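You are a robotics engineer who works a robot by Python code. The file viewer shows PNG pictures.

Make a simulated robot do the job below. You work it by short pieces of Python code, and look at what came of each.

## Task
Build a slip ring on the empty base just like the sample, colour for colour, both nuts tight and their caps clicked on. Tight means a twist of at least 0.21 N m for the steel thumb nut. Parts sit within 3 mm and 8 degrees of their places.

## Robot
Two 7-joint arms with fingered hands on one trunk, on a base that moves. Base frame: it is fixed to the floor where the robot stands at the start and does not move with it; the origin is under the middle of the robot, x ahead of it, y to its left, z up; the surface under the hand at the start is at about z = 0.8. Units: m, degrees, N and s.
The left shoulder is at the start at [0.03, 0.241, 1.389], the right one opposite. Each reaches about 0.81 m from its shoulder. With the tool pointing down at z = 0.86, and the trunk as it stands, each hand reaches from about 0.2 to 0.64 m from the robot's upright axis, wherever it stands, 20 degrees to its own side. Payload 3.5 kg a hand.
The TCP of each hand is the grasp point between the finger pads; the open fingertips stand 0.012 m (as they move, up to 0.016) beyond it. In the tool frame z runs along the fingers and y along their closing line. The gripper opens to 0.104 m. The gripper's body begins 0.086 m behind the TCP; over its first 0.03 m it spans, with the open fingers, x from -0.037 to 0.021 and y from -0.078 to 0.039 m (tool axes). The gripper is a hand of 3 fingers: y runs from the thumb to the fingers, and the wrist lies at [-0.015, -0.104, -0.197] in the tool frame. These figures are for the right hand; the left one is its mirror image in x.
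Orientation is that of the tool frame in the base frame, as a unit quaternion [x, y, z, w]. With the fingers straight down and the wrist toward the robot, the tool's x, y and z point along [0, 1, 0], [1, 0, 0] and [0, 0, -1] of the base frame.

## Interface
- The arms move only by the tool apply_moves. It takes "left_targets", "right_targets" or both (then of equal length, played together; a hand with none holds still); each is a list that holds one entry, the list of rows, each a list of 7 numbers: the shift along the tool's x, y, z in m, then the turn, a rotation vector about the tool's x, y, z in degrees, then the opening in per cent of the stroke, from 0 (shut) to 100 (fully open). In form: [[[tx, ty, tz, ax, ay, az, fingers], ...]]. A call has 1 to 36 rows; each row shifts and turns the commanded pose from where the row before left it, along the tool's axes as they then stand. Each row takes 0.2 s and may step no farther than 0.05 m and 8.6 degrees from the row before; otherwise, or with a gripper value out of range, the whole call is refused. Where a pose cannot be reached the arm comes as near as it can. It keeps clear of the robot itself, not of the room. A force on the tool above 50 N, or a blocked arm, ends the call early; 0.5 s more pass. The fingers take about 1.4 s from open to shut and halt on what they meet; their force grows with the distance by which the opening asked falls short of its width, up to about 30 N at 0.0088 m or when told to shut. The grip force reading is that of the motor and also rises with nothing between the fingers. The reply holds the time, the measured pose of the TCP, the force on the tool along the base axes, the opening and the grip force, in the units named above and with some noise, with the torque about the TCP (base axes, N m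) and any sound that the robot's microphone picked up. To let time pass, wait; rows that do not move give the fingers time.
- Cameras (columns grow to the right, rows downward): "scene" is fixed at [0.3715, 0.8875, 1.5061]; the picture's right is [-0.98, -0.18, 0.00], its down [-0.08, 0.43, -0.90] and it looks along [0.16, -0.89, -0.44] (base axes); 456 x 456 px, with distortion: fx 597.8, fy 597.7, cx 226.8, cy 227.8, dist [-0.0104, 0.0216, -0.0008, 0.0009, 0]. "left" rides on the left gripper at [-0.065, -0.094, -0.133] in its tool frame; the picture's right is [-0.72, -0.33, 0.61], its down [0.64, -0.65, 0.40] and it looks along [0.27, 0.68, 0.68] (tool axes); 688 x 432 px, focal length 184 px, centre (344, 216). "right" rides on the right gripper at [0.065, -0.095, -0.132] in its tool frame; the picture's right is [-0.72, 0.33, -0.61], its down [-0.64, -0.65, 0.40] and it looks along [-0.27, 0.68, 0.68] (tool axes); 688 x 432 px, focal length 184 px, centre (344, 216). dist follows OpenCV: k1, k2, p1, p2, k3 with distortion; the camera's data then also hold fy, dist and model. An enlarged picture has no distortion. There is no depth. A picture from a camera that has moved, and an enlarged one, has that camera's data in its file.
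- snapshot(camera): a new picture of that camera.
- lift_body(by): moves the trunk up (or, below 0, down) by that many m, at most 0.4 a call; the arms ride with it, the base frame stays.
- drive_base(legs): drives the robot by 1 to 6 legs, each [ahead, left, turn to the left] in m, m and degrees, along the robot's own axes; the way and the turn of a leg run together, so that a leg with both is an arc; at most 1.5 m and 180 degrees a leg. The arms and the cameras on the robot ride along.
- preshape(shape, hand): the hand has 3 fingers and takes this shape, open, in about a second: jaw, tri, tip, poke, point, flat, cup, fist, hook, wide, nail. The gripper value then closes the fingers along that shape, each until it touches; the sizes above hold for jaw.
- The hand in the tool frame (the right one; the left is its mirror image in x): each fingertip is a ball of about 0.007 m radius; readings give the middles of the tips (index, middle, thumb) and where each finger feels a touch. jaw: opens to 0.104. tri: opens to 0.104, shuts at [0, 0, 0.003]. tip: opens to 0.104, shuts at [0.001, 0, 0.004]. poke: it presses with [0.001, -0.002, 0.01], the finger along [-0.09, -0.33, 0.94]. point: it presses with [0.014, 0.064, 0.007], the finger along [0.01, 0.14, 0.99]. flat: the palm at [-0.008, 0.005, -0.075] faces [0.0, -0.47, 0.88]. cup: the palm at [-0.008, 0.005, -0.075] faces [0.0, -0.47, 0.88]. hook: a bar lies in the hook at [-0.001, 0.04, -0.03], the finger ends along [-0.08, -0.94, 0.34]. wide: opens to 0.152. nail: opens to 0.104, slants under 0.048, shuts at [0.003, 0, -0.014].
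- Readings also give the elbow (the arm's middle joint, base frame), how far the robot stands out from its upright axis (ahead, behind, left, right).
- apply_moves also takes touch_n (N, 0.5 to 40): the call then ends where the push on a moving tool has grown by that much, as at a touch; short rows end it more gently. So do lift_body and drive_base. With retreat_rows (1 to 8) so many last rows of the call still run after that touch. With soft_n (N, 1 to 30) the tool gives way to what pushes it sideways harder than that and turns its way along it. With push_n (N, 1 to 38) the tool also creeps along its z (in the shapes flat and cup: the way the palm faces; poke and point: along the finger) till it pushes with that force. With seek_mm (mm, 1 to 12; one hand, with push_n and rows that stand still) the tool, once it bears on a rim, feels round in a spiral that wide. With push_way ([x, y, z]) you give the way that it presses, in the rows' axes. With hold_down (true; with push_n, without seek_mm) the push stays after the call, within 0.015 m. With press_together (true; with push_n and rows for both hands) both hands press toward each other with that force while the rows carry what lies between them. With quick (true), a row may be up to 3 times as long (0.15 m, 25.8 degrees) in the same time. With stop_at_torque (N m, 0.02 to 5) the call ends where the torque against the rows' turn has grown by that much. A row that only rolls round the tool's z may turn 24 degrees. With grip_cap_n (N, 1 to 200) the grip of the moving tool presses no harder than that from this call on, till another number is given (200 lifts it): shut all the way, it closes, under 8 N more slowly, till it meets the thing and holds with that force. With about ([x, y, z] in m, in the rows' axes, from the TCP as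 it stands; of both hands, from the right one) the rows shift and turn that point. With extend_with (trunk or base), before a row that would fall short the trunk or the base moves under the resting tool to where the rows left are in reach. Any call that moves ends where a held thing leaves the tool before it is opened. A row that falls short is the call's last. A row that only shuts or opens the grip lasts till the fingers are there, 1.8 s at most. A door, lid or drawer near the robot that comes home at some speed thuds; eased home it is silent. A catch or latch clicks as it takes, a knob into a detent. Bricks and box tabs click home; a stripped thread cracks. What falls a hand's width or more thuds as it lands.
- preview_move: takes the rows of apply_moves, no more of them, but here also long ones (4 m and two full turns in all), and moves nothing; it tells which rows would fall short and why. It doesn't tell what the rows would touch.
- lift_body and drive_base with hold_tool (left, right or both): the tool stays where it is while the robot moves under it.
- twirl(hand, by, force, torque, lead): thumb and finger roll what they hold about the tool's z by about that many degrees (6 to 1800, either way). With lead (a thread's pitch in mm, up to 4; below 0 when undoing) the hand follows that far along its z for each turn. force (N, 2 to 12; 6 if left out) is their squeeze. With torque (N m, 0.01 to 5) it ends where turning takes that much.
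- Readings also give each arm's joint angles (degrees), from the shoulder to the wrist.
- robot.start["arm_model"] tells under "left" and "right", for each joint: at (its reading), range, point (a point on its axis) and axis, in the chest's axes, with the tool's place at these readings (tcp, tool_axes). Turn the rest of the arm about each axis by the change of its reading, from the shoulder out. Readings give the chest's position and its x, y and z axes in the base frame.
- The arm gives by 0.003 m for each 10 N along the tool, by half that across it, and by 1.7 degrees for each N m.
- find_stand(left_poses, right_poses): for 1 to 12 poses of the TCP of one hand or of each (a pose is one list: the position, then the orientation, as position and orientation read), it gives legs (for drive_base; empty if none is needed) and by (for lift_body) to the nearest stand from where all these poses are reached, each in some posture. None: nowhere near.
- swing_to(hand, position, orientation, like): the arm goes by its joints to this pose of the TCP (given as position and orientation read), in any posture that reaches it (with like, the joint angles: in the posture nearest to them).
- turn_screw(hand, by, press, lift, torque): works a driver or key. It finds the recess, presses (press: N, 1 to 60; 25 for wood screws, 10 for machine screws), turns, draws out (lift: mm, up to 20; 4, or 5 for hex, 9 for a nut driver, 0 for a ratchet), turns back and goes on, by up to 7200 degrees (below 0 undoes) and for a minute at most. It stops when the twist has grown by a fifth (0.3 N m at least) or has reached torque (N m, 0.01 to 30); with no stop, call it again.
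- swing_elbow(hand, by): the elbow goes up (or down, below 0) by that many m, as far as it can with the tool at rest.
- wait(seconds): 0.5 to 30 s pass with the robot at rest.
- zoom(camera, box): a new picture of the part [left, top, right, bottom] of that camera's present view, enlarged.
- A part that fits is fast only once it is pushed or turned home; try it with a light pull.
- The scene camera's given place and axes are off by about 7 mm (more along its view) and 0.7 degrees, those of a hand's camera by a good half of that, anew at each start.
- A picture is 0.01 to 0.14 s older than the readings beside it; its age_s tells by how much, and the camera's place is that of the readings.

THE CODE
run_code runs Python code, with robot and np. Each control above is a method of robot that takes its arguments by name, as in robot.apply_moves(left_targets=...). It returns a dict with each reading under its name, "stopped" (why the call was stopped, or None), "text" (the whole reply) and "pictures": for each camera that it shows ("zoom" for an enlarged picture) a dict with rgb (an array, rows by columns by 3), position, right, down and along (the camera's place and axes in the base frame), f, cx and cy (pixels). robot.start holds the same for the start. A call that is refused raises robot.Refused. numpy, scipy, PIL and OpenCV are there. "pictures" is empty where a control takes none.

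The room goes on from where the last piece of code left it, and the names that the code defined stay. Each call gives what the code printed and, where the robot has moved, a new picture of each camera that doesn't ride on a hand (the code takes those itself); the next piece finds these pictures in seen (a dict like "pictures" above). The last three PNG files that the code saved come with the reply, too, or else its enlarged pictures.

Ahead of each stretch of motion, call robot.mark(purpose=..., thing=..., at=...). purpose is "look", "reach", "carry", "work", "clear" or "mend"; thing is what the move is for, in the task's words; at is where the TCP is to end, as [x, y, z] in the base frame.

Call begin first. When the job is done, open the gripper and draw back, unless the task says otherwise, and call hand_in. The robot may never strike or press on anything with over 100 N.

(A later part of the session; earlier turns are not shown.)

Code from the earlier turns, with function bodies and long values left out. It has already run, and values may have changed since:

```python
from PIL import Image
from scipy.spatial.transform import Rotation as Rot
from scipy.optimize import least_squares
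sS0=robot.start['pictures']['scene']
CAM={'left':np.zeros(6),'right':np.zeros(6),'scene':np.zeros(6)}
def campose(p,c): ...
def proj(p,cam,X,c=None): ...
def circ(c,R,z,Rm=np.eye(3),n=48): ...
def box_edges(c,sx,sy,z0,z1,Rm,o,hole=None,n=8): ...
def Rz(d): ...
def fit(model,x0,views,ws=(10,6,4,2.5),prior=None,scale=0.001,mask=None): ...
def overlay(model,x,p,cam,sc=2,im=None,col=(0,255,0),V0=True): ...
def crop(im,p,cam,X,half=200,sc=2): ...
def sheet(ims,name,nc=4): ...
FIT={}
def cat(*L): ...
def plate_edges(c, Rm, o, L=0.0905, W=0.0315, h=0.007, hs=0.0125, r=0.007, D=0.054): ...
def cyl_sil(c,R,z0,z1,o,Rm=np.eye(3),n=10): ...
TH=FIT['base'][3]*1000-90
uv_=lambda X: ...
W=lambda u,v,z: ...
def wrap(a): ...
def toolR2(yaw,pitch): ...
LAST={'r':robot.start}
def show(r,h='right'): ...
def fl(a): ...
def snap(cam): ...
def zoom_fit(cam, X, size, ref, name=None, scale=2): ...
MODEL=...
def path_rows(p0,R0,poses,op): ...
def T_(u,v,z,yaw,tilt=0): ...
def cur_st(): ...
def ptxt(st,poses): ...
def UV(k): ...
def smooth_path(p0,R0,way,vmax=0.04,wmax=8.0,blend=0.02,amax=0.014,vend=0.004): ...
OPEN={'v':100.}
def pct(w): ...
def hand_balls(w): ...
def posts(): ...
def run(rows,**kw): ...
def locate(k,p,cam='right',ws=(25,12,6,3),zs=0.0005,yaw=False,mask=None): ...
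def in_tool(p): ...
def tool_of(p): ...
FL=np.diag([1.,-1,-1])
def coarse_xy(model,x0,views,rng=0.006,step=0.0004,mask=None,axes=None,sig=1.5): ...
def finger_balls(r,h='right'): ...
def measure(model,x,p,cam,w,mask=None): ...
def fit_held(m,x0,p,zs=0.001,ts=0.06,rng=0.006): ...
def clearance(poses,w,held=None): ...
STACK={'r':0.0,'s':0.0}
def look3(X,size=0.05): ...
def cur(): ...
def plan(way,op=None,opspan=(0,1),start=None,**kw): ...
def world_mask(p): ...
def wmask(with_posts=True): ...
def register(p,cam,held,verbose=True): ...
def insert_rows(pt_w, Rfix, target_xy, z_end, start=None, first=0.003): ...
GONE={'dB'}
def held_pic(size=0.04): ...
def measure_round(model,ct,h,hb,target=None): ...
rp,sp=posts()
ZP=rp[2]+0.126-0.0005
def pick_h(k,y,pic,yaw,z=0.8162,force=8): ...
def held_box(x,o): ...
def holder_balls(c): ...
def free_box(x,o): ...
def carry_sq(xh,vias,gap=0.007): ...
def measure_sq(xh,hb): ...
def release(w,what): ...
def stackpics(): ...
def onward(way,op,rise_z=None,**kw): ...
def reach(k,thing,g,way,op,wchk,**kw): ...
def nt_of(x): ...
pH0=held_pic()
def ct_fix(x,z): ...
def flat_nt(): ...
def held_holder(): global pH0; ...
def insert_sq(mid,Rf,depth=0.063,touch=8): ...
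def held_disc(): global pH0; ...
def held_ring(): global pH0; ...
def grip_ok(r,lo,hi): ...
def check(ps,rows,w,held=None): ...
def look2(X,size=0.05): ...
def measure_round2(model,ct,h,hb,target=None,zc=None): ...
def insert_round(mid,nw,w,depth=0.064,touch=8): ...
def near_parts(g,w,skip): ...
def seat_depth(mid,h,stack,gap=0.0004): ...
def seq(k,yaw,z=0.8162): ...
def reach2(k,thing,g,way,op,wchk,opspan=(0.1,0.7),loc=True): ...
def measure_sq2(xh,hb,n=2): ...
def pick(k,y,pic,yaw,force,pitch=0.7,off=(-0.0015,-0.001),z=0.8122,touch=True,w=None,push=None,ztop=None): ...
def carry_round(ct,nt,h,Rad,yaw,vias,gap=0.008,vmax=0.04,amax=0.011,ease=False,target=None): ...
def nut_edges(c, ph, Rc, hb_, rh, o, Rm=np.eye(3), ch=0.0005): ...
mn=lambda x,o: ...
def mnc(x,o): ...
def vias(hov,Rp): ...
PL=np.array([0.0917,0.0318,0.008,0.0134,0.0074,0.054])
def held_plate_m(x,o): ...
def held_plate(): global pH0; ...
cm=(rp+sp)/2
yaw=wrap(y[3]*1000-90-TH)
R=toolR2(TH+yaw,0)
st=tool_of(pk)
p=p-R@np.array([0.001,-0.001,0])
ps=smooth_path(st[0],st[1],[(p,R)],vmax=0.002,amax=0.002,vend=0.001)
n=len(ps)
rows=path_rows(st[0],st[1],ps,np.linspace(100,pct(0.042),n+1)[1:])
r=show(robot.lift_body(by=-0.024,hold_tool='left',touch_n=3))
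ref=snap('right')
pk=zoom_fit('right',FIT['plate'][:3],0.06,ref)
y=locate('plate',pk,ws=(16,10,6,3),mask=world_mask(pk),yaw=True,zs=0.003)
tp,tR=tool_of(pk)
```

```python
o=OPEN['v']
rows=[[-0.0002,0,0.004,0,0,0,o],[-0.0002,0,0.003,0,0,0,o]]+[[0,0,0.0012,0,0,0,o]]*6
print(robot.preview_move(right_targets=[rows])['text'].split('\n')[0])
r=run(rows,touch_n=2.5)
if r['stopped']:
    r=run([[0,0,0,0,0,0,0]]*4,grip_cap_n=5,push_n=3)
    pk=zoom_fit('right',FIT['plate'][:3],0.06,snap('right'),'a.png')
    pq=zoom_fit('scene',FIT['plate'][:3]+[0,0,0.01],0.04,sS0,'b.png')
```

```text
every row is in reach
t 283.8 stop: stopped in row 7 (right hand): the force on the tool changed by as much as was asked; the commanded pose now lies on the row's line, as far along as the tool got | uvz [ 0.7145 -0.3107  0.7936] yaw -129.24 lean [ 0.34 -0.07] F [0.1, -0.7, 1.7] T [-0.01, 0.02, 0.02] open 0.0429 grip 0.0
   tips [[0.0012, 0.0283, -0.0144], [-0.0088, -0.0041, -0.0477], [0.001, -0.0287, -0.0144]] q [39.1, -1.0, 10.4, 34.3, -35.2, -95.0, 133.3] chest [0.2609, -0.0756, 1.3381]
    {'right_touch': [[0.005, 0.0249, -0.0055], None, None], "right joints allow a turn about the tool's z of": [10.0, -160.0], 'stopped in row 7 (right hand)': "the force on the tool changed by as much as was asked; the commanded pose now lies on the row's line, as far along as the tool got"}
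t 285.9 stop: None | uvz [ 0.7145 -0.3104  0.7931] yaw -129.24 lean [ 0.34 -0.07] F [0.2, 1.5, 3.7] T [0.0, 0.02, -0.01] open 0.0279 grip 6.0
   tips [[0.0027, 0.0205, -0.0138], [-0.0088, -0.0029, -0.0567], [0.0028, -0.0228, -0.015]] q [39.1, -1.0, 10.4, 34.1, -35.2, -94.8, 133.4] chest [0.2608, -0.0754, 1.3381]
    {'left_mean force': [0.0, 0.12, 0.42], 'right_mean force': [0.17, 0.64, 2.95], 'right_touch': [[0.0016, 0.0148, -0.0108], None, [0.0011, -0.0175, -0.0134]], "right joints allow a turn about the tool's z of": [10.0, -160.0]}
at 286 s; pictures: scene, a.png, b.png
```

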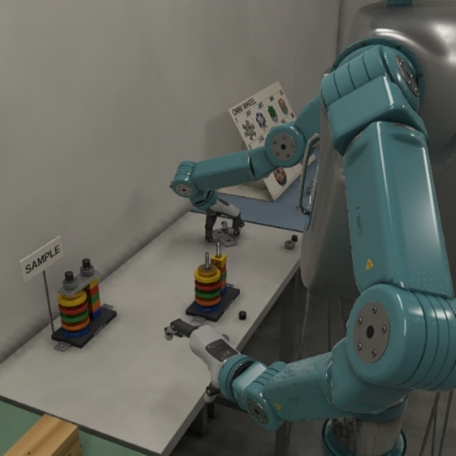

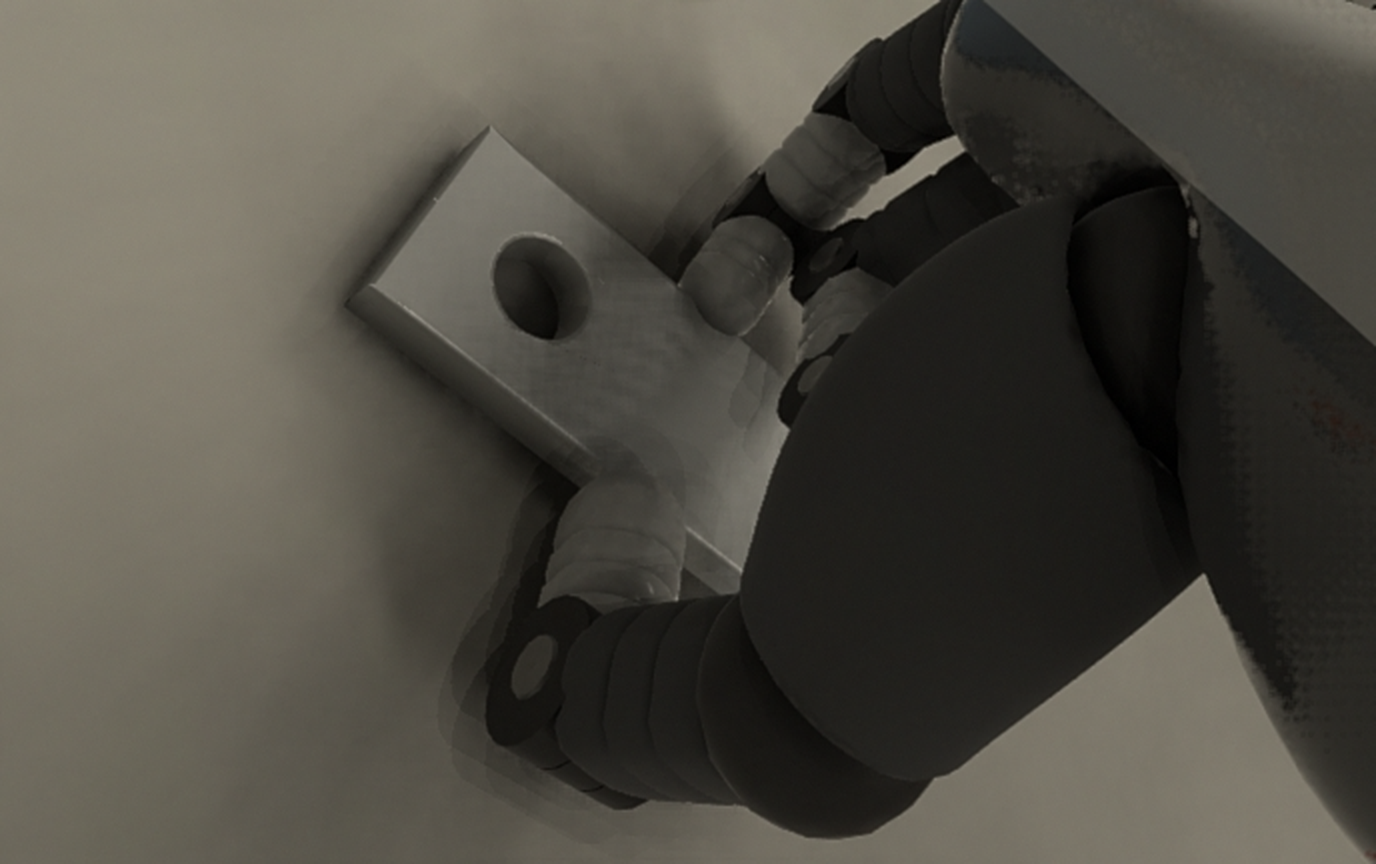

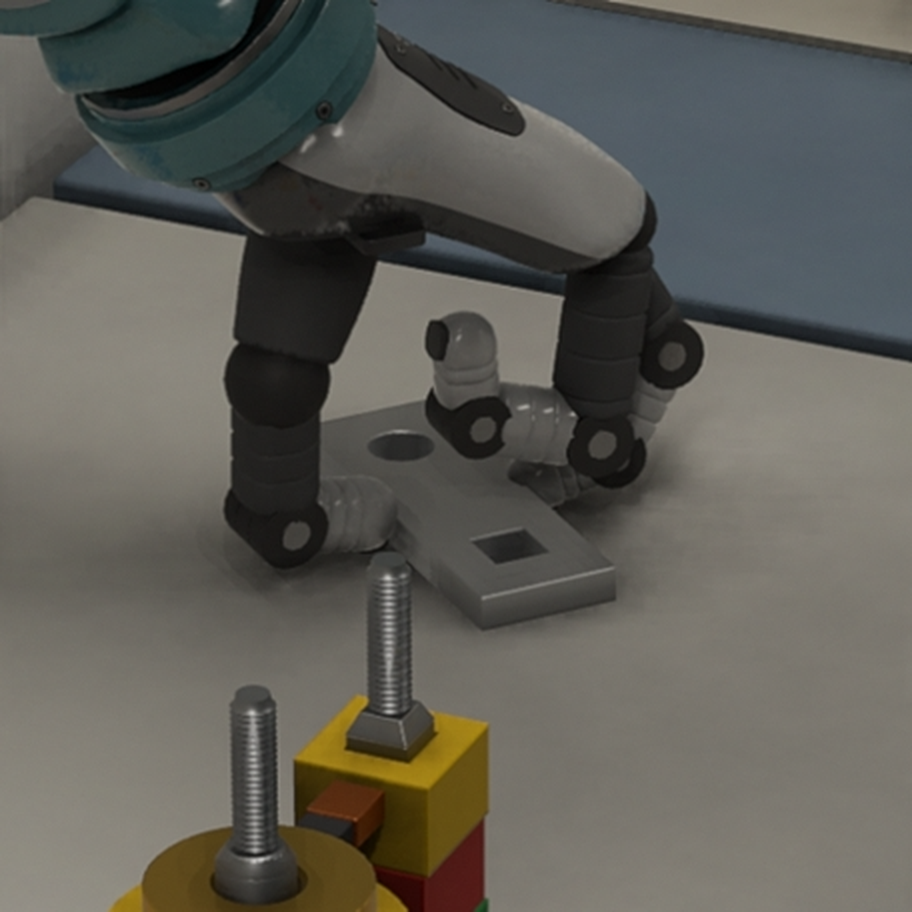

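```python
def held_plate(z=-0.015,x=0.0005):
    global pH0
    ref=snap('right');tp,tR=tool_of(ref);pH0=zoom_fit('right',tp+tR@np.array([0.004,-0.003,z]),0.055,ref)
    xh=fit_held(held_plate_m,[x,-0.001,z,0,0,0],pH0,zs=0.0006,ts=0.05,rng=0.004)
    Image.fromarray(overlay(held_plate_m,xh,in_tool(pH0),'right')).save('a.png');return xh
r=run([[0,0,0,0,0,0,0]]*2,grip_cap_n=8,push_n=3);xh=held_plate()
robot.mark(purpose='carry',thing='bridge plate',at=fl(np.r_[cm[:2],0.895]))
tp,tR=cur();ps=[(tp+[0,0,d],tR) for d in(0.0007,0.0015,0.003,0.006,0.009,0.011)]
r=run(path_rows(tp,tR,ps,0));xh2=held_plate()
pq=zoom_fit('scene',FIT['plate'][:3]+[0,0,0.01],0.05,sS0,'b.png')
```

```text
t 286.6 stop: None | uvz [ 0.7144 -0.3105  0.7933] yaw -129.4 lean [ 0.34 -0.07] F [0.7, 1.7, 3.8] T [-0.05, 0.01, 0.01] open 0.0268 grip 8.2
   tips [[0.0027, 0.0205, -0.0138], [-0.0097, -0.0018, -0.0581], [0.0028, -0.0228, -0.015]] q [39.1, -1.0, 10.5, 34.3, -35.2, -94.9, 133.4] chest [0.2608, -0.0753, 1.3381]
    {'left_mean force': [-0.03, 0.07, -0.35], 'right_mean force': [-0.45, 0.73, 3.42], 'right_touch': [[0.0014, 0.0147, -0.01], None, [0.0014, -0.0174, -0.0111]], "right joints allow a turn about the tool's z of": [10.0, -160.0]}
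in hand [  0.33  -0.37 -13.93] [-0.61 -2.13  1.26] (55, 0.36)
t 288.1 stop: None | uvz [ 0.7152 -0.3108  0.8039] yaw -129.4 lean [ 0.34 -0.07] F [-0.3, 0.5, -0.5] T [0.02, 0.01, -0.01] open 0.0266 grip 8.0
   tips [[0.0027, 0.0205, -0.0138], [-0.0097, -0.0018, -0.0581], [0.0023, -0.0214, -0.0149]] q [37.8, -1.3, 10.3, 38.9, -35.4, -97.6, 131.6] chest [0.2609, -0.0756, 1.3381]
    {'right_touch': [[0.0014, 0.0151, -0.0115], None, [0.0013, -0.0175, -0.0118]], "right joints allow a turn about the tool's z of": [10.0, -160.0]}
in hand [  1.    -2.12 -16.69] [ 1.82 -5.02  2.94] (52, 0.32)
at 288 s; pictures: scene, a.png, b.png
```

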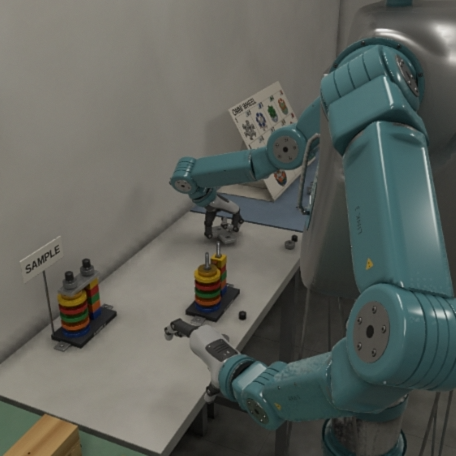

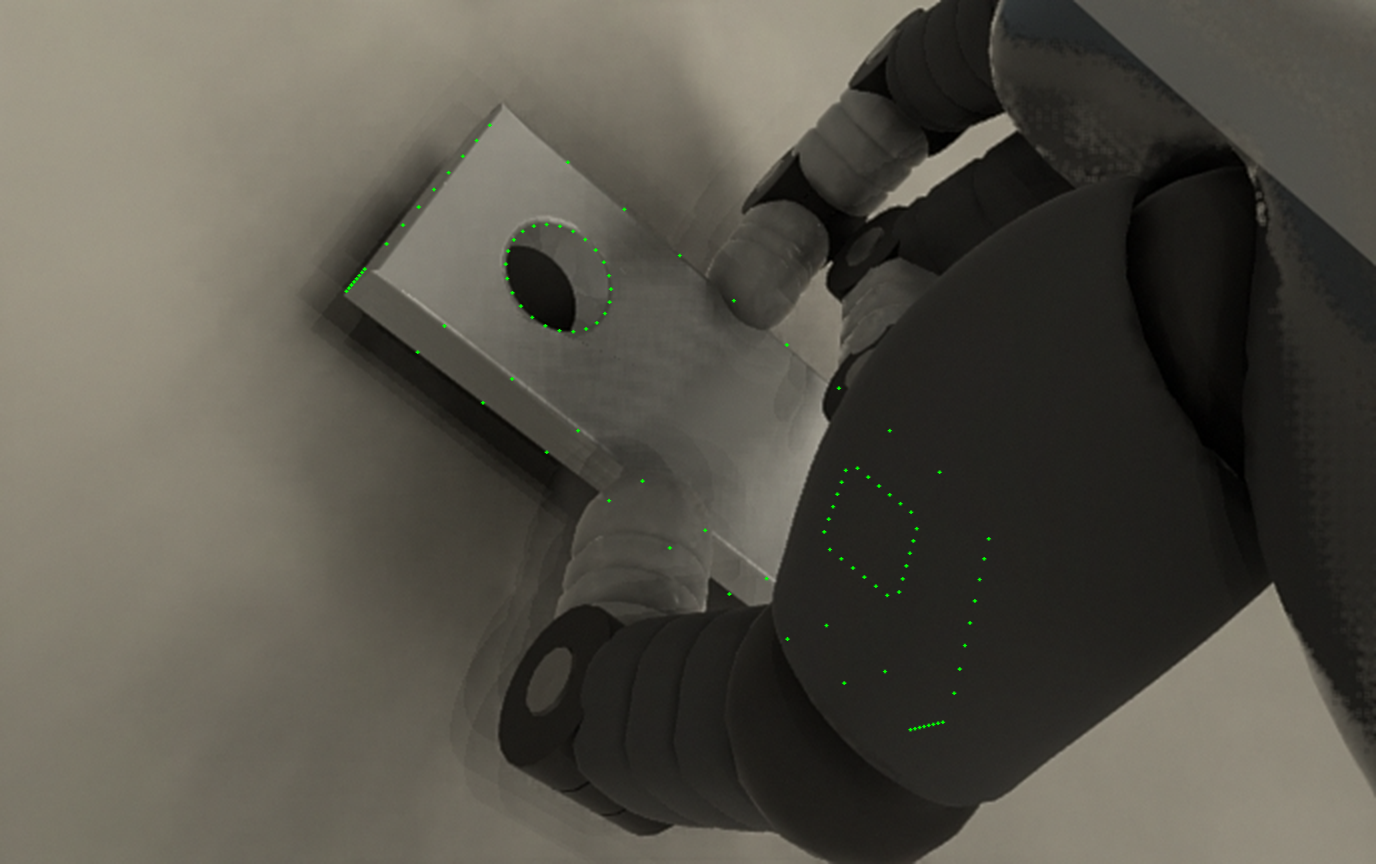

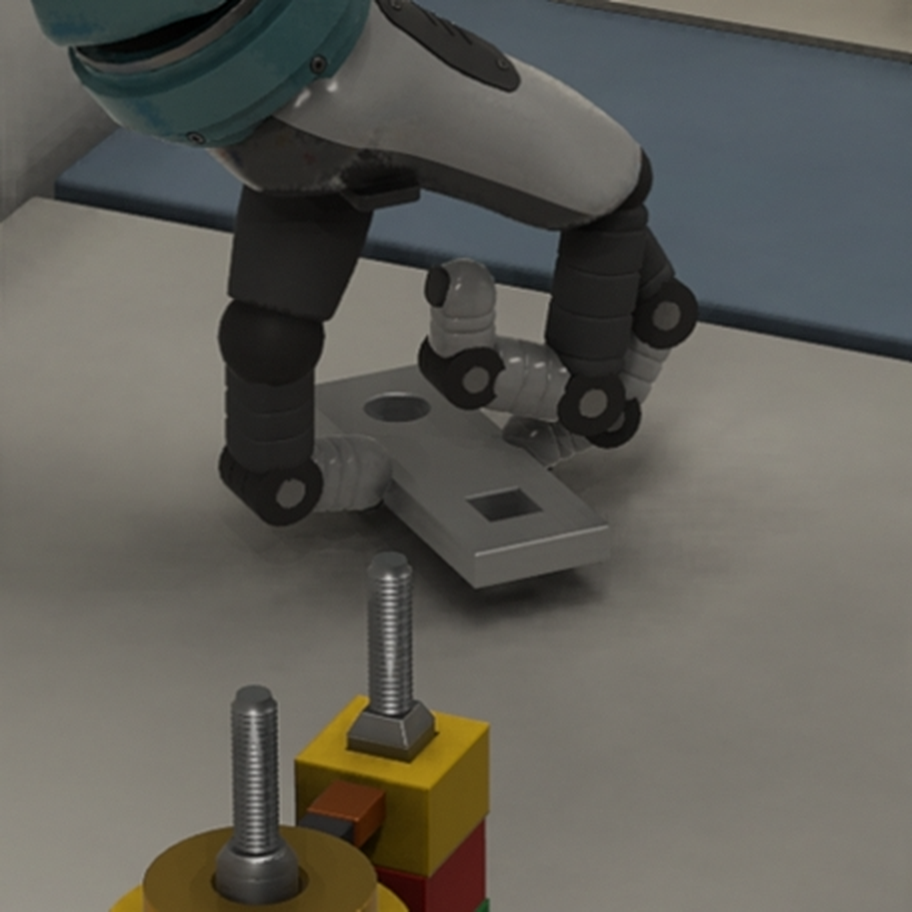

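```python
def free_plate(x,o,yaw0=None):
    Rm=Rot.from_rotvec([x[3],x[4],0]).as_matrix()@Rz(np.degrees(x[5]));return plate_edges(x[:3],Rm,o,*PL)
def finger_balls_nail(r):
    T=np.array(r['right_fingertips']);B=[]
    def chain(pts,rad):
        for a,b in zip(pts[:-1],pts[1:]):
            for s_ in np.linspace(0,1,6): B.append([*(np.array(a)*(1-s_)+np.array(b)*s_),rad])
    chain([T[0],T[0]+[0.002,0.018,-0.006],T[0]+[0.007,0.03,-0.03],[0.014,0.027,-0.078]],0.0088)
    chain([T[1],[-0.011,0.003,-0.035],[-0.017,0.033,-0.035],[-0.018,0.027,-0.078]],0.009)
    chain([T[2],T[2]+[0,-0.023,-0.002]],0.009);chain([T[2]+[0,-0.023,-0.002],[0,-0.043,-0.05]],0.0115);chain([[0,-0.043,-0.05],[0,-0.032,-0.085]],0.016)
    return np.array(B)
finger_balls_jaw=finger_balls
def finger_balls(r,h='right'): return finger_balls_nail(r) if r['right_shape']=='nail' else finger_balls_jaw(r,h)
tp,tR=tool_of(pH0);mk=wmask(True)
x0=np.r_[tp+tR@np.array([0.0005,-0.0005,-0.0148]),0,0,np.radians(TH-129.3+90)]
V=[(pq,'scene'),(pH0,'right')]
# let the scene view float against the hand view by a small shift
def fit2(model,x0,V,mk,sig=0.0012,ws=(8,5,3,2.5),prior=None):
    n=len(x0);x=np.r_[x0,0,0,0]
    ms=[lambda x,o:(lambda P,T,V_:(P+x[n:],T,V_))(*model(x[:n],o-x[n:]))]+[lambda x,o:model(x[:n],o)]*(len(V)-1)
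    for w in ws:
        M=[measure(m,x,p,cam,w,mk) for m,(p,cam) in zip(ms,V)]
        def rs(x):
            r=[((proj(p,cam,m(x,campose(p,CAM[cam])[0])[0])-q)*nn).sum(1)[ok] for m,(p,cam),(q,nn,ok) in zip(ms,V,M)]
            return np.concatenate(r+[x[n:]/sig]+([prior(x)] if prior else []))
        x=least_squares(rs,x,loss='cauchy',f_scale=max(w/4,0.5),x_scale=0.001).x
    r=rs(x);sheet([crop(overlay(m,x,p,cam),p,cam,x[:3],350) for m,(p,cam) in zip(ms,V)],'a.png',len(V))
    print('shift',x[n:],len(r),np.median(abs(r)).round(2));return x[:n]
xa=coarse_xy(free_plate,x0,V,rng=0.002,step=0.0005,mask=mk,axes=np.eye(3))
xa=fit2(free_plate,xa,V,mk)
Rw=Rot.from_rotvec([xa[3],xa[4],0]).as_matrix()@Rz(np.degrees(xa[5]))
cP=tR.T@(xa[:3]-tp);RP=tR.T@Rw;print(cP,np.degrees(Rot.from_matrix(RP@FL).as_rotvec()),'world tilt',np.degrees(xa[3:5]))
```

```text
shift [-0.0002  0.0001 -0.0001] 140 0.36
[ 0.0014 -0.0012 -0.0153] [ 1.077  -1.1845  0.2964] world tilt [ 1.4671 -0.5489]
at 288 s; pictures: a.png
```

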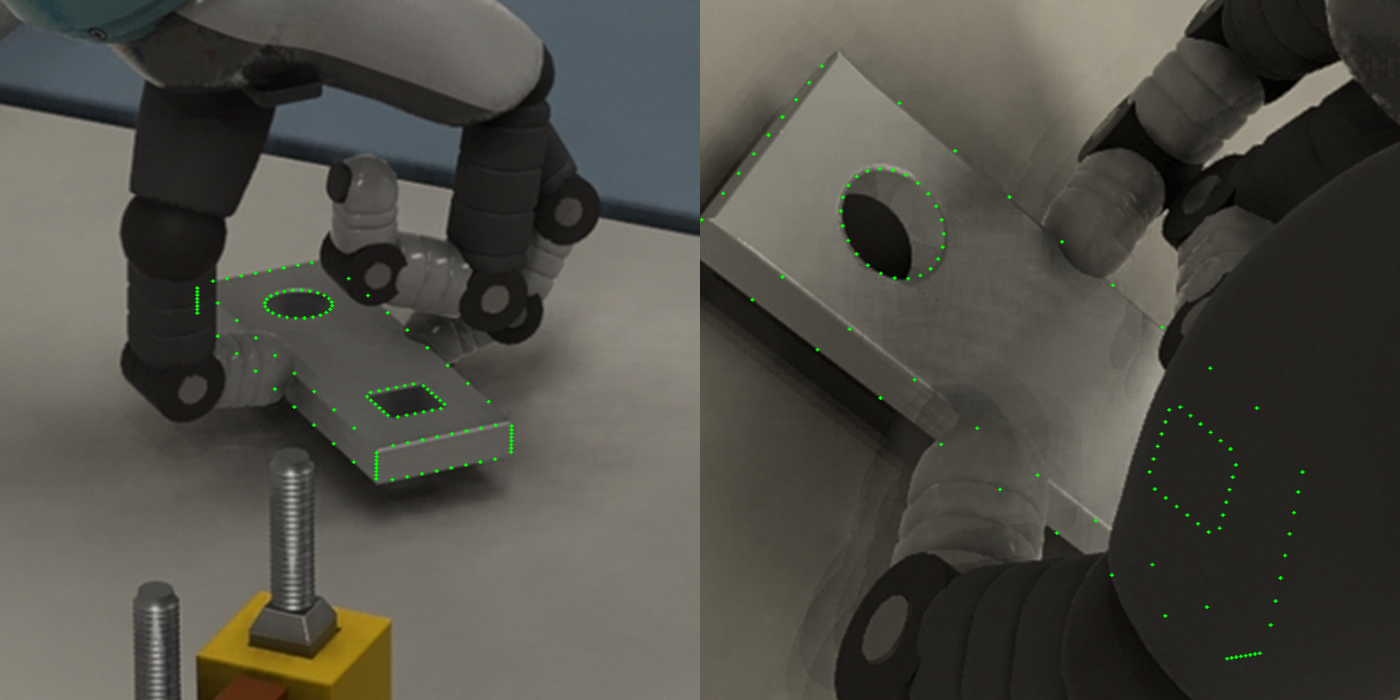

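```python
GONE.add('plate')
hand_balls_jaw=hand_balls
def hand_balls(w):
    B=hand_balls_jaw(w)
    if LAST['r']['right_shape']=='nail': return np.vstack([finger_balls_nail(LAST['r']),B[27:]])
    return B
def plate_balls(c,Rm,r=0.005):
    return np.array([[*(c+Rm@np.array([a,b,-0.004])),r] for a in np.linspace(-0.042,0.042,13) for b in(-0.012,0,0.012)])
ang=np.degrees(np.arctan2(*(rp-sp)[1::-1]));Rp=Rz(ang)@RP.T;inh=cP-RP[:,2]*0.008
hov=np.r_[cm[:2],ZP+0.008]-Rp@inh;hb=plate_balls(cP,RP)
tp,tR=cur();rv=Rot.from_matrix(Rp@tR.T).as_rotvec();print(np.degrees(rv),uv_(hov))
Rf_=lambda f:Rot.from_rotvec(rv*f).as_matrix()@tR
way=[(tp+[0,0,0.02],tR,0.015),(W(0.635,-0.135,hov[2]+0.008),Rf_(0.85),0.04),(hov+[0,0,0.005],Rp,0.008),(hov,Rp)]
ps,rows=plan(way,vmax=0.03,wmax=7.5,amax=0.005,vend=0.002)
ok=check(ps,rows,0.03,hb)
```

```text
[ -1.357   -1.3693 129.9007] [ 0.6079 -0.024   0.938 ]
26 rows; clear {'rp': 7, 'sp': 7} from 2 | every row is in reach
at 288 s; pictures: scene
```

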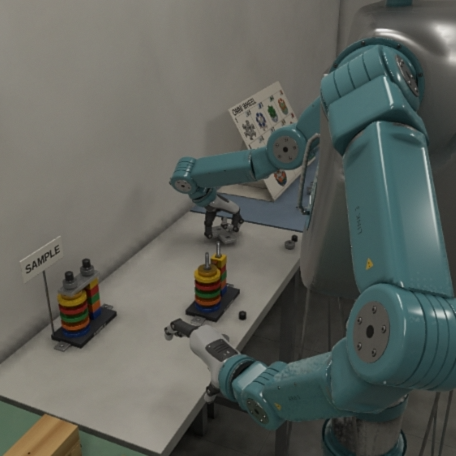

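```python
def post_model(x_,o):
    x=FIT['base'];c=x[:3];Rm=Rz(x[3]*1000);rp,sp=posts();E=[box_edges(c,x[4],x[5],-x[6],0,Rm,o,n=14)]
    for q in(rp,sp):
        E.append(cyl_sil(q,0.0036,0.100,0.124,o,n=16))
        P,T,N=circ(q,0.0029,0.1258,n=16);E.append((P,T,(((o-P)*N).sum(1)<0)^(o[2]<P[0,2])))
    return cat(*E)
way=[(tp+[0,0,0.02],tR,0.015),(W(0.635,-0.14,hov[2]+0.017),Rf_(0.85),0.04),(hov+[0,0,0.012],Rp,0.012),(hov,Rp)]
ps,rows=plan(way,vmax=0.03,wmax=7.5,amax=0.005,vend=0.002)
if check(ps,rows,0.03,hb):
    r=run(rows)
    V3=look3(np.r_[cm[:2],ZP],0.06)
    sheet([np.array(Image.fromarray(p['rgb']).resize((int(p['rgb'].shape[1]*600/p['rgb'].shape[0]),600),Image.LANCZOS))[:,:955] if False else crop(np.array(Image.fromarray(p['rgb']).resize((p['rgb'].shape[1]*2,p['rgb'].shape[0]*2),Image.LANCZOS)),p,c,np.r_[cm[:2],ZP],400) for p,c in V3],'b.png',3)
```

```text
26 rows; clear {'rp': 7, 'sp': 7} from 2 | every row is in reach
t 293.8 stop: None | uvz [ 0.6059 -0.0245  0.9375] yaw 0.53 lean [0.72 1.32] F [-0.9, -0.4, -0.1] T [0.01, 0.0, 0.01] open 0.0265 grip 8.4
   tips [[0.0031, 0.0196, -0.013], [-0.0097, -0.0018, -0.0581], [0.0023, -0.0214, -0.0149]] q [7.4, 9.6, -49.2, 120.0, -20.2, -92.4, 51.5] chest [0.261, -0.0757, 1.3381]
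    {'right_touch': [[0.0006, 0.0167, -0.0108], None, [0.0007, -0.0158, -0.012]], "right joints allow a turn about the tool's z of": [20.0, -270.0]}
at 294 s; pictures: scene
```

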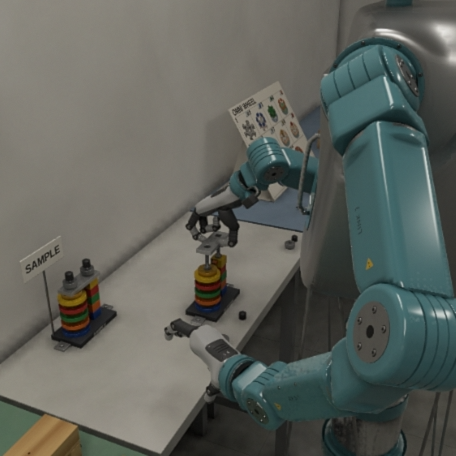

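```python
def measure_plate(V,hb):
    tp,tR=cur();Rw=tR@RP
    VR=[register(p,c,hb) for p,c in V];mk=wmask(False)
    x0=np.r_[tp+tR@cP,0,0,np.radians(ang)]
    x=coarse_xy(free_plate,x0,VR,rng=0.003,step=0.0005,mask=mk,axes=np.eye(3))
    x,q=fit(free_plate,x,VR,ws=(8,5,3,2.5),mask=mk,prior=lambda x:x[3:5]/0.05)
    sheet([crop(overlay(free_plate,x,p,c,im=overlay(post_model,None,p,c,col=(255,255,0))),p,c,x[:3]-[0,0,0.008],330) for p,c in VR],'a.png',len(VR))
    Rw=Rot.from_rotvec([x[3],x[4],0]).as_matrix()@Rz(np.degrees(x[5]));mid=x[:3]-Rw[:,2]*0.004
    print(q,'offset',(uv_(mid-np.r_[cm[:2],ZP])*1000).round(2),'tilt',np.degrees(uv_(Rw[:,2])[:2]).round(2),'yaw',round(np.degrees(x[5])-ang,2),'in tool',tR.T@(x[:3]-tp))
    return mid,Rz(ang)@Rw.T
m2=measure_plate(V3[:2],hb);m3=measure_plate(V3,hb)
```

```text
reg scene [ 0.04  0.03 -0.  ] (49, 0.36)
 reg left [ 0.32 -1.2   0.24] (85, 0.54)
(154, 0.43) offset [ 0.35 -2.16 10.22] tilt [-0.06  0.14] yaw 1.0 in tool [ 0.0001  0.0011 -0.0137]
 reg scene [ 0.04  0.03 -0.  ] (49, 0.36)
 reg left [ 0.32 -1.2   0.24] (85, 0.54)
 reg right [-1.31 -0.02  2.03] (45, 0.25)
(200, 0.9) offset [-0.37 -1.2  10.73] tilt [-1.92  0.09] yaw 1.36 in tool [ 0.0011  0.0002 -0.0142]
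at 294 s; pictures: a.png
```

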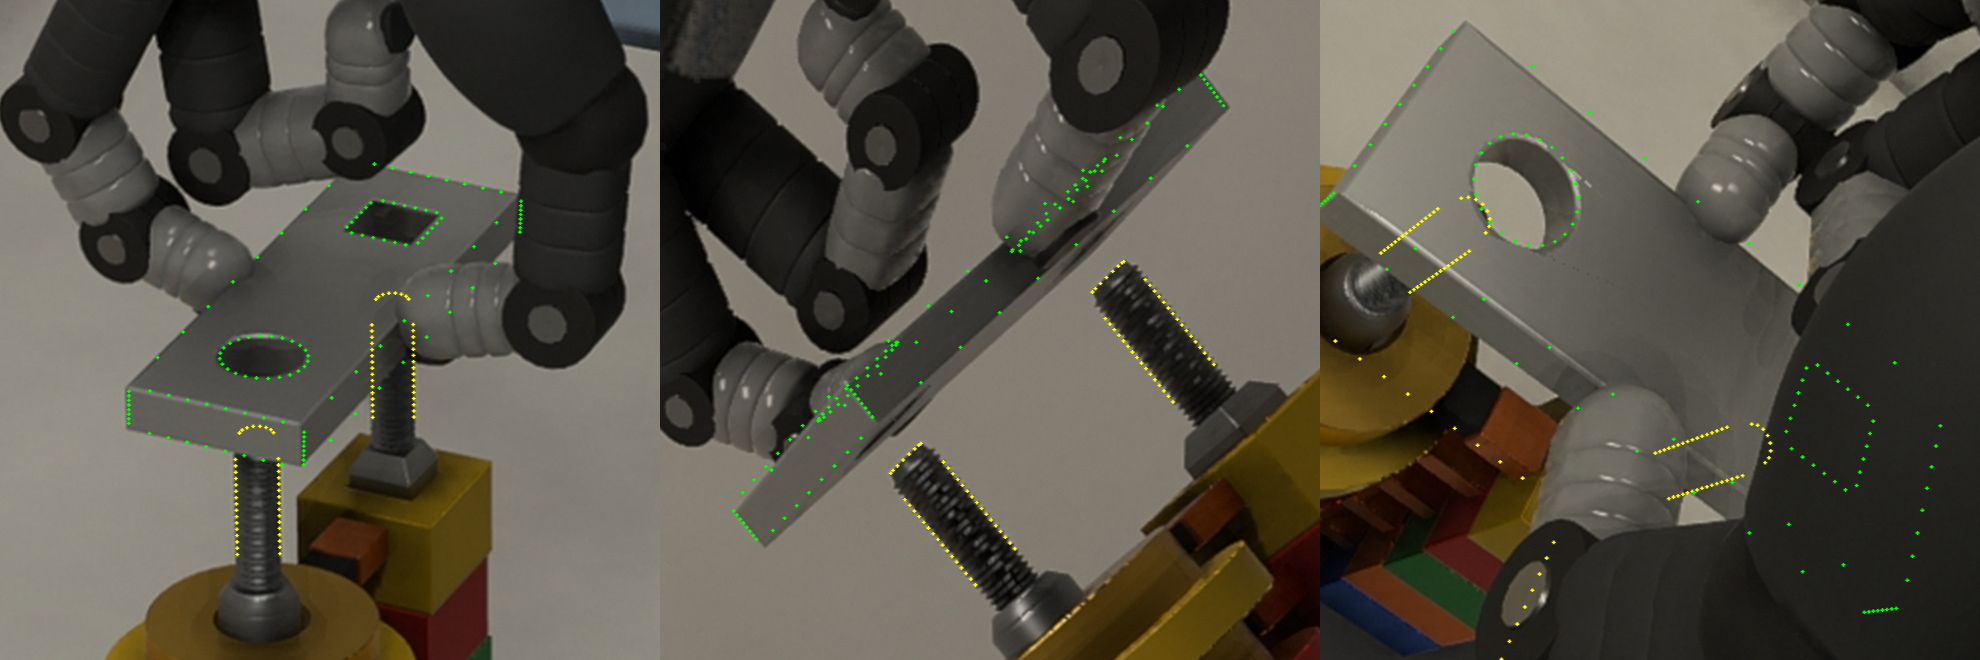

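```python
def free_plate(x,o):
    Rm=Rot.from_rotvec([x[3],x[4],0]).as_matrix()@Rz(np.degrees(x[5]))
    P,T,V=plate_edges(x[:3],Rm,o,*PL);V=V.copy();P=P.copy();hz=(o-x[:3])@Rm[:,2];n=48
    if hz<0: P[-n:]-=Rm[:,2]*0.008;V[-n:]=False
    return P,T,V
mid,Rf=measure_plate(look2(np.r_[cm[:2],ZP],0.055),hb)
```

```text
reg scene [ 0.    0.01 -0.  ] (49, 0.49)
 reg left [ 1.09 -2.18  0.28] (83, 0.32)
(142, 0.45) offset [ 0.29 -1.93 10.21] tilt [-0.17  0.16] yaw 1.1 in tool [ 0.0004  0.001  -0.0137]
at 294 s; pictures: a.png
```

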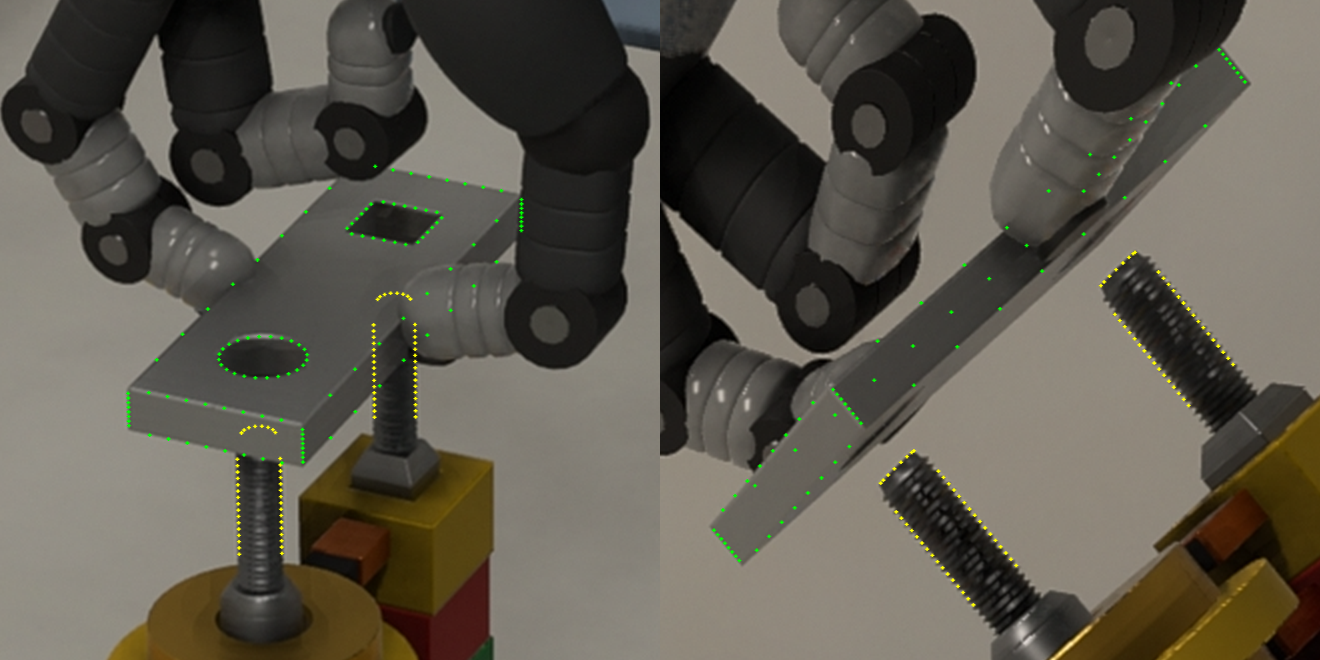

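```python
d=seat_depth(mid,0.008,0.090,gap=-0.0003);print(d)
ps,rows=insert_rows(mid,Rf,cm[:2],ZP-d,first=0.004)
print(robot.preview_move(right_targets=[rows])['text'].split('\n')[0],clearance(ps,0.03))
r=run(rows,touch_n=6)
c=cm+[0,0,0.1];zoom_fit('scene',c,0.05,sS0,'a.png');zoom_fit('left',c,0.05,snap('left'),'b.png')
```

```text
0.041575907620562846
every row is in reach {'rp': 15, 'sp': -2, 'stack': -1, 'stack_s': 9}
t 296.2 stop: None | uvz [ 0.608  -0.0219  0.8975] yaw -0.36 lean [0.53 1.62] F [-0.5, -1.2, 1.0] T [0.03, 0.01, -0.01] open 0.0265 grip 8.3
   tips [[0.0031, 0.0196, -0.013], [-0.0097, -0.0018, -0.0581], [0.0023, -0.0214, -0.0149]] q [6.0, 10.4, -50.0, 113.2, -21.1, -85.1, 56.0] chest [0.2609, -0.0757, 1.3376]
    {'right_touch': [[0.0007, 0.0156, -0.0111], None, [0.0004, -0.0163, -0.011]], "right joints allow a turn about the tool's z of": [20.0, -260.0]}
at 296 s; pictures: scene, a.png, b.png
```

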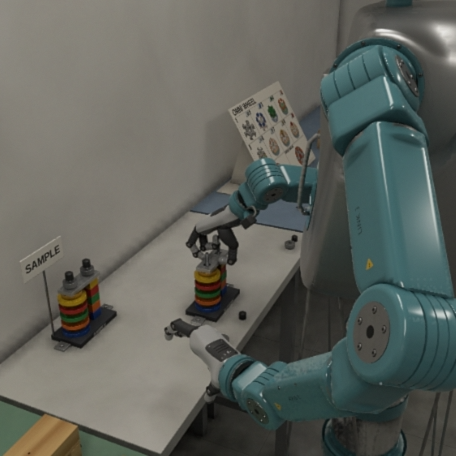

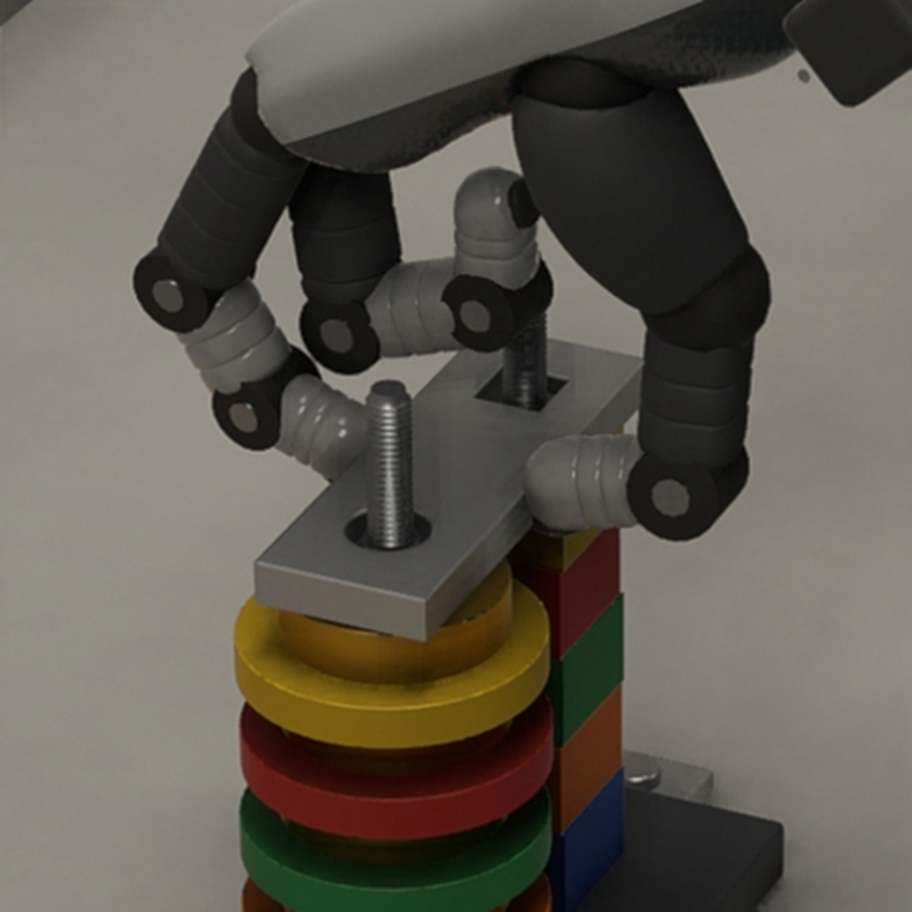

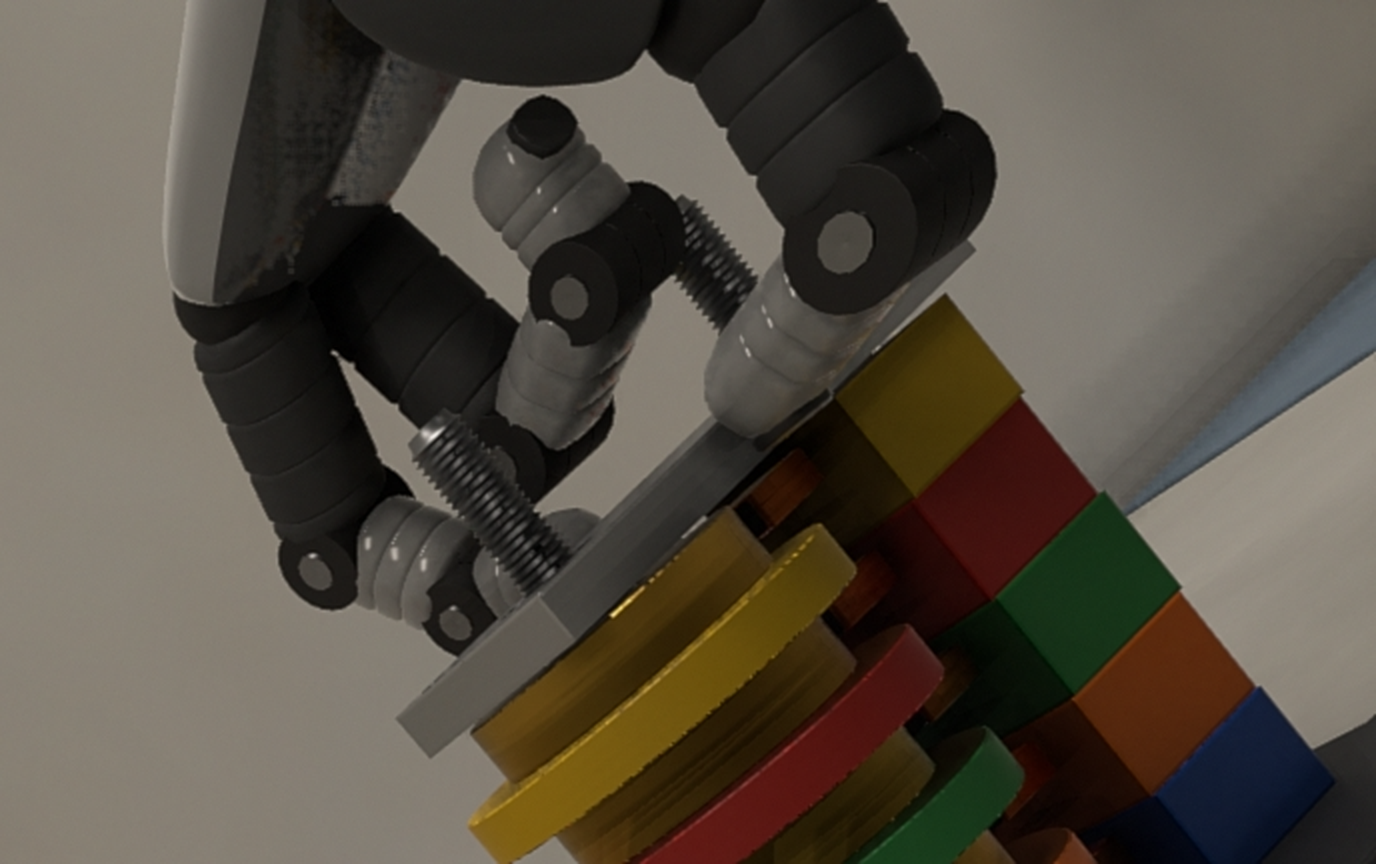

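```python
u0,v0,hd,dz=cur_st();print(dz)
def seq(k,yaw,z=0.8135):
    u,v,_=UV(k);P=[T_(0.607,-0.023,0.965,0)]
    if v<-0.15: P+=[T_(0.61,-0.12,0.965,yaw/3),T_((0.61+u)/2,(-0.12+v)/2,0.93,yaw*2/3),T_(u,v,0.87,yaw)]
    else: P+=[T_((0.607+u)/2+0.01,v/2,0.965,yaw/2),T_(u,v,0.94,yaw)]
    return P+[T_(u,v,0.845,yaw),T_(u,v,z,yaw)]
tests=[('nut1',y_) for y_ in(10,25,40,60)]+[('nut2',y_) for y_ in(-10,15,30)]+[('cap1',y_) for y_ in(20,40,60,80)]+[('cap2',y_) for y_ in(0,20)]
for ddz in(0,0.035,0.066):
    st=(u0,v0,hd,dz+ddz);print(ddz,[(k_,yw,ptxt(st,seq(k_,yw))) for k_,yw in tests])
    for nm,c in(('r',rp),('s',sp)):
        a=uv_(c);print('  ',nm,[(yw,ptxt(st,[T_(a[0],a[1],0.96,0),T_(a[0],a[1],0.96,yw),T_(a[0],a[1],0.92,yw)])) for yw in(-60,-30,0,30,60,90)])
```

```text
-0.05190000000000006
0 [('nut1', 10, "3, 4|e robot's body|0.047/3.0"), ('nut1', 25, "3|e robot's body|0.036/6.0"), ('nut1', 40, 'ok'), ('nut1', 60, 'ok'), ('nut2', -10, 'ok'), ('nut2', 15, 'ok'), ('nut2', 30, 'ok'), ('cap1', 20, "3, 4|e robot's body|0.037/7.0"), ('cap1', 40, "3|e robot's body|0.017/6.0"), ('cap1', 60, 'ok'), ('cap1', 80, 'ok'), ('cap2', 0, 'ok'), ('cap2', 20, 'ok')]
   r [(-60, 'ok'), (-30, 'ok'), (0, 'ok'), (30, 'ok'), (60, 'ok'), (90, 'ok')]
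   s [(-60, 'ok'), (-30, 'ok'), (0, 'ok'), (30, 'ok'), (60, 'ok'), (90, 'ok')]
0.035 [('nut1', 10, 'ok'), ('nut1', 25, 'ok'), ('nut1', 40, 'ok'), ('nut1', 60, 'ok'), ('nut2', -10, 'ok'), ('nut2', 15, 'ok'), ('nut2', 30, 'ok'), ('cap1', 20, "3|e robot's body|0.008/1.0"), ('cap1', 40, 'ok'), ('cap1', 60, 'ok'), ('cap1', 80, 'ok'), ('cap2', 0, 'ok'), ('cap2', 20, 'ok')]
   r [(-60, 'ok'), (-30, 'ok'), (0, 'ok'), (30, 'ok'), (60, 'ok'), (90, 'ok')]
   s [(-60, 'ok'), (-30, 'ok'), (0, 'ok'), (30, 'ok'), (60, 'ok'), (90, 'ok')]
0.066 [('nut1', 10, 'ok'), ('nut1', 25, 'ok'), ('nut1', 40, 'ok'), ('nut1', 60, 'ok'), ('nut2', -10, 'ok'), ('nut2', 15, 'ok'), ('nut2', 30, 'ok'), ('cap1', 20, 'ok'), ('cap1', 40, 'ok'), ('cap1', 60, 'ok'), ('cap1', 80, 'ok'), ('cap2', 0, 'ok'), ('cap2', 20, 'ok')]
   r [(-60, 'ok'), (-30, 'ok'), (0, 'ok'), (30, 'ok'), (60, 'ok'), (90, 'ok')]
   s [(-60, 'ok'), (-30, 'ok'), (0, 'ok'), (30, 'ok'), (60, 'ok'), (90, 'ok')]
at 296 s; pictures: scene
```

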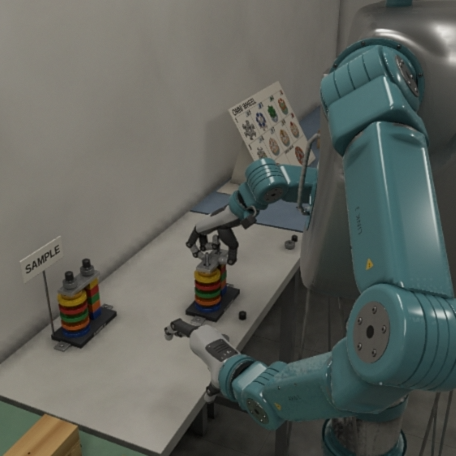

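```python
robot.mark(purpose='clear',thing='bridge plate',at=fl(cur()[0]+[0,0,0.066]))
r=show(robot.preshape(shape='tip',hand='right'));OPEN['v']=100
r=show(robot.lift_body(by=0.066,hold_tool='left'));STACK['r']=STACK['s']=0.098
c=cm+[0,0,0.095];pA=zoom_fit('scene',c,0.05,sS0,'a.png');pB=zoom_fit('left',c,0.05,snap('left'),'b.png')
```

```text
t 297.1 stop: None | uvz [ 0.6082 -0.0214  0.897 ] yaw -0.36 lean [0.62 1.55] F [-1.2, -0.1, 0.2] T [-0.01, -0.04, -0.01] open 0.0948 grip 0.1
   tips [[-0.0002, 0.052, 0.0038], [-0.009, -0.0046, -0.0482], [0.0003, -0.0567, 0.0025]] q [6.0, 10.4, -50.0, 113.1, -21.1, -84.9, 56.0] chest [0.261, -0.0756, 1.3376]
t 298.7 stop: None | uvz [ 0.6058 -0.0221  0.9623] yaw -0.36 lean [0.53 1.62] F [-0.6, -0.7, -0.6] T [-0.01, -0.01, -0.01] open 0.0983 grip 0.1
   tips [[0.0005, 0.0583, 0.0015], [-0.0092, -0.0036, -0.0478], [0.0009, -0.0584, 0.0017]] q [6.0, 10.4, -49.9, 112.2, -20.0, -84.9, 56.0] chest [0.2536, -0.074, 1.4006]
at 299 s; pictures: scene, a.png, b.png
```

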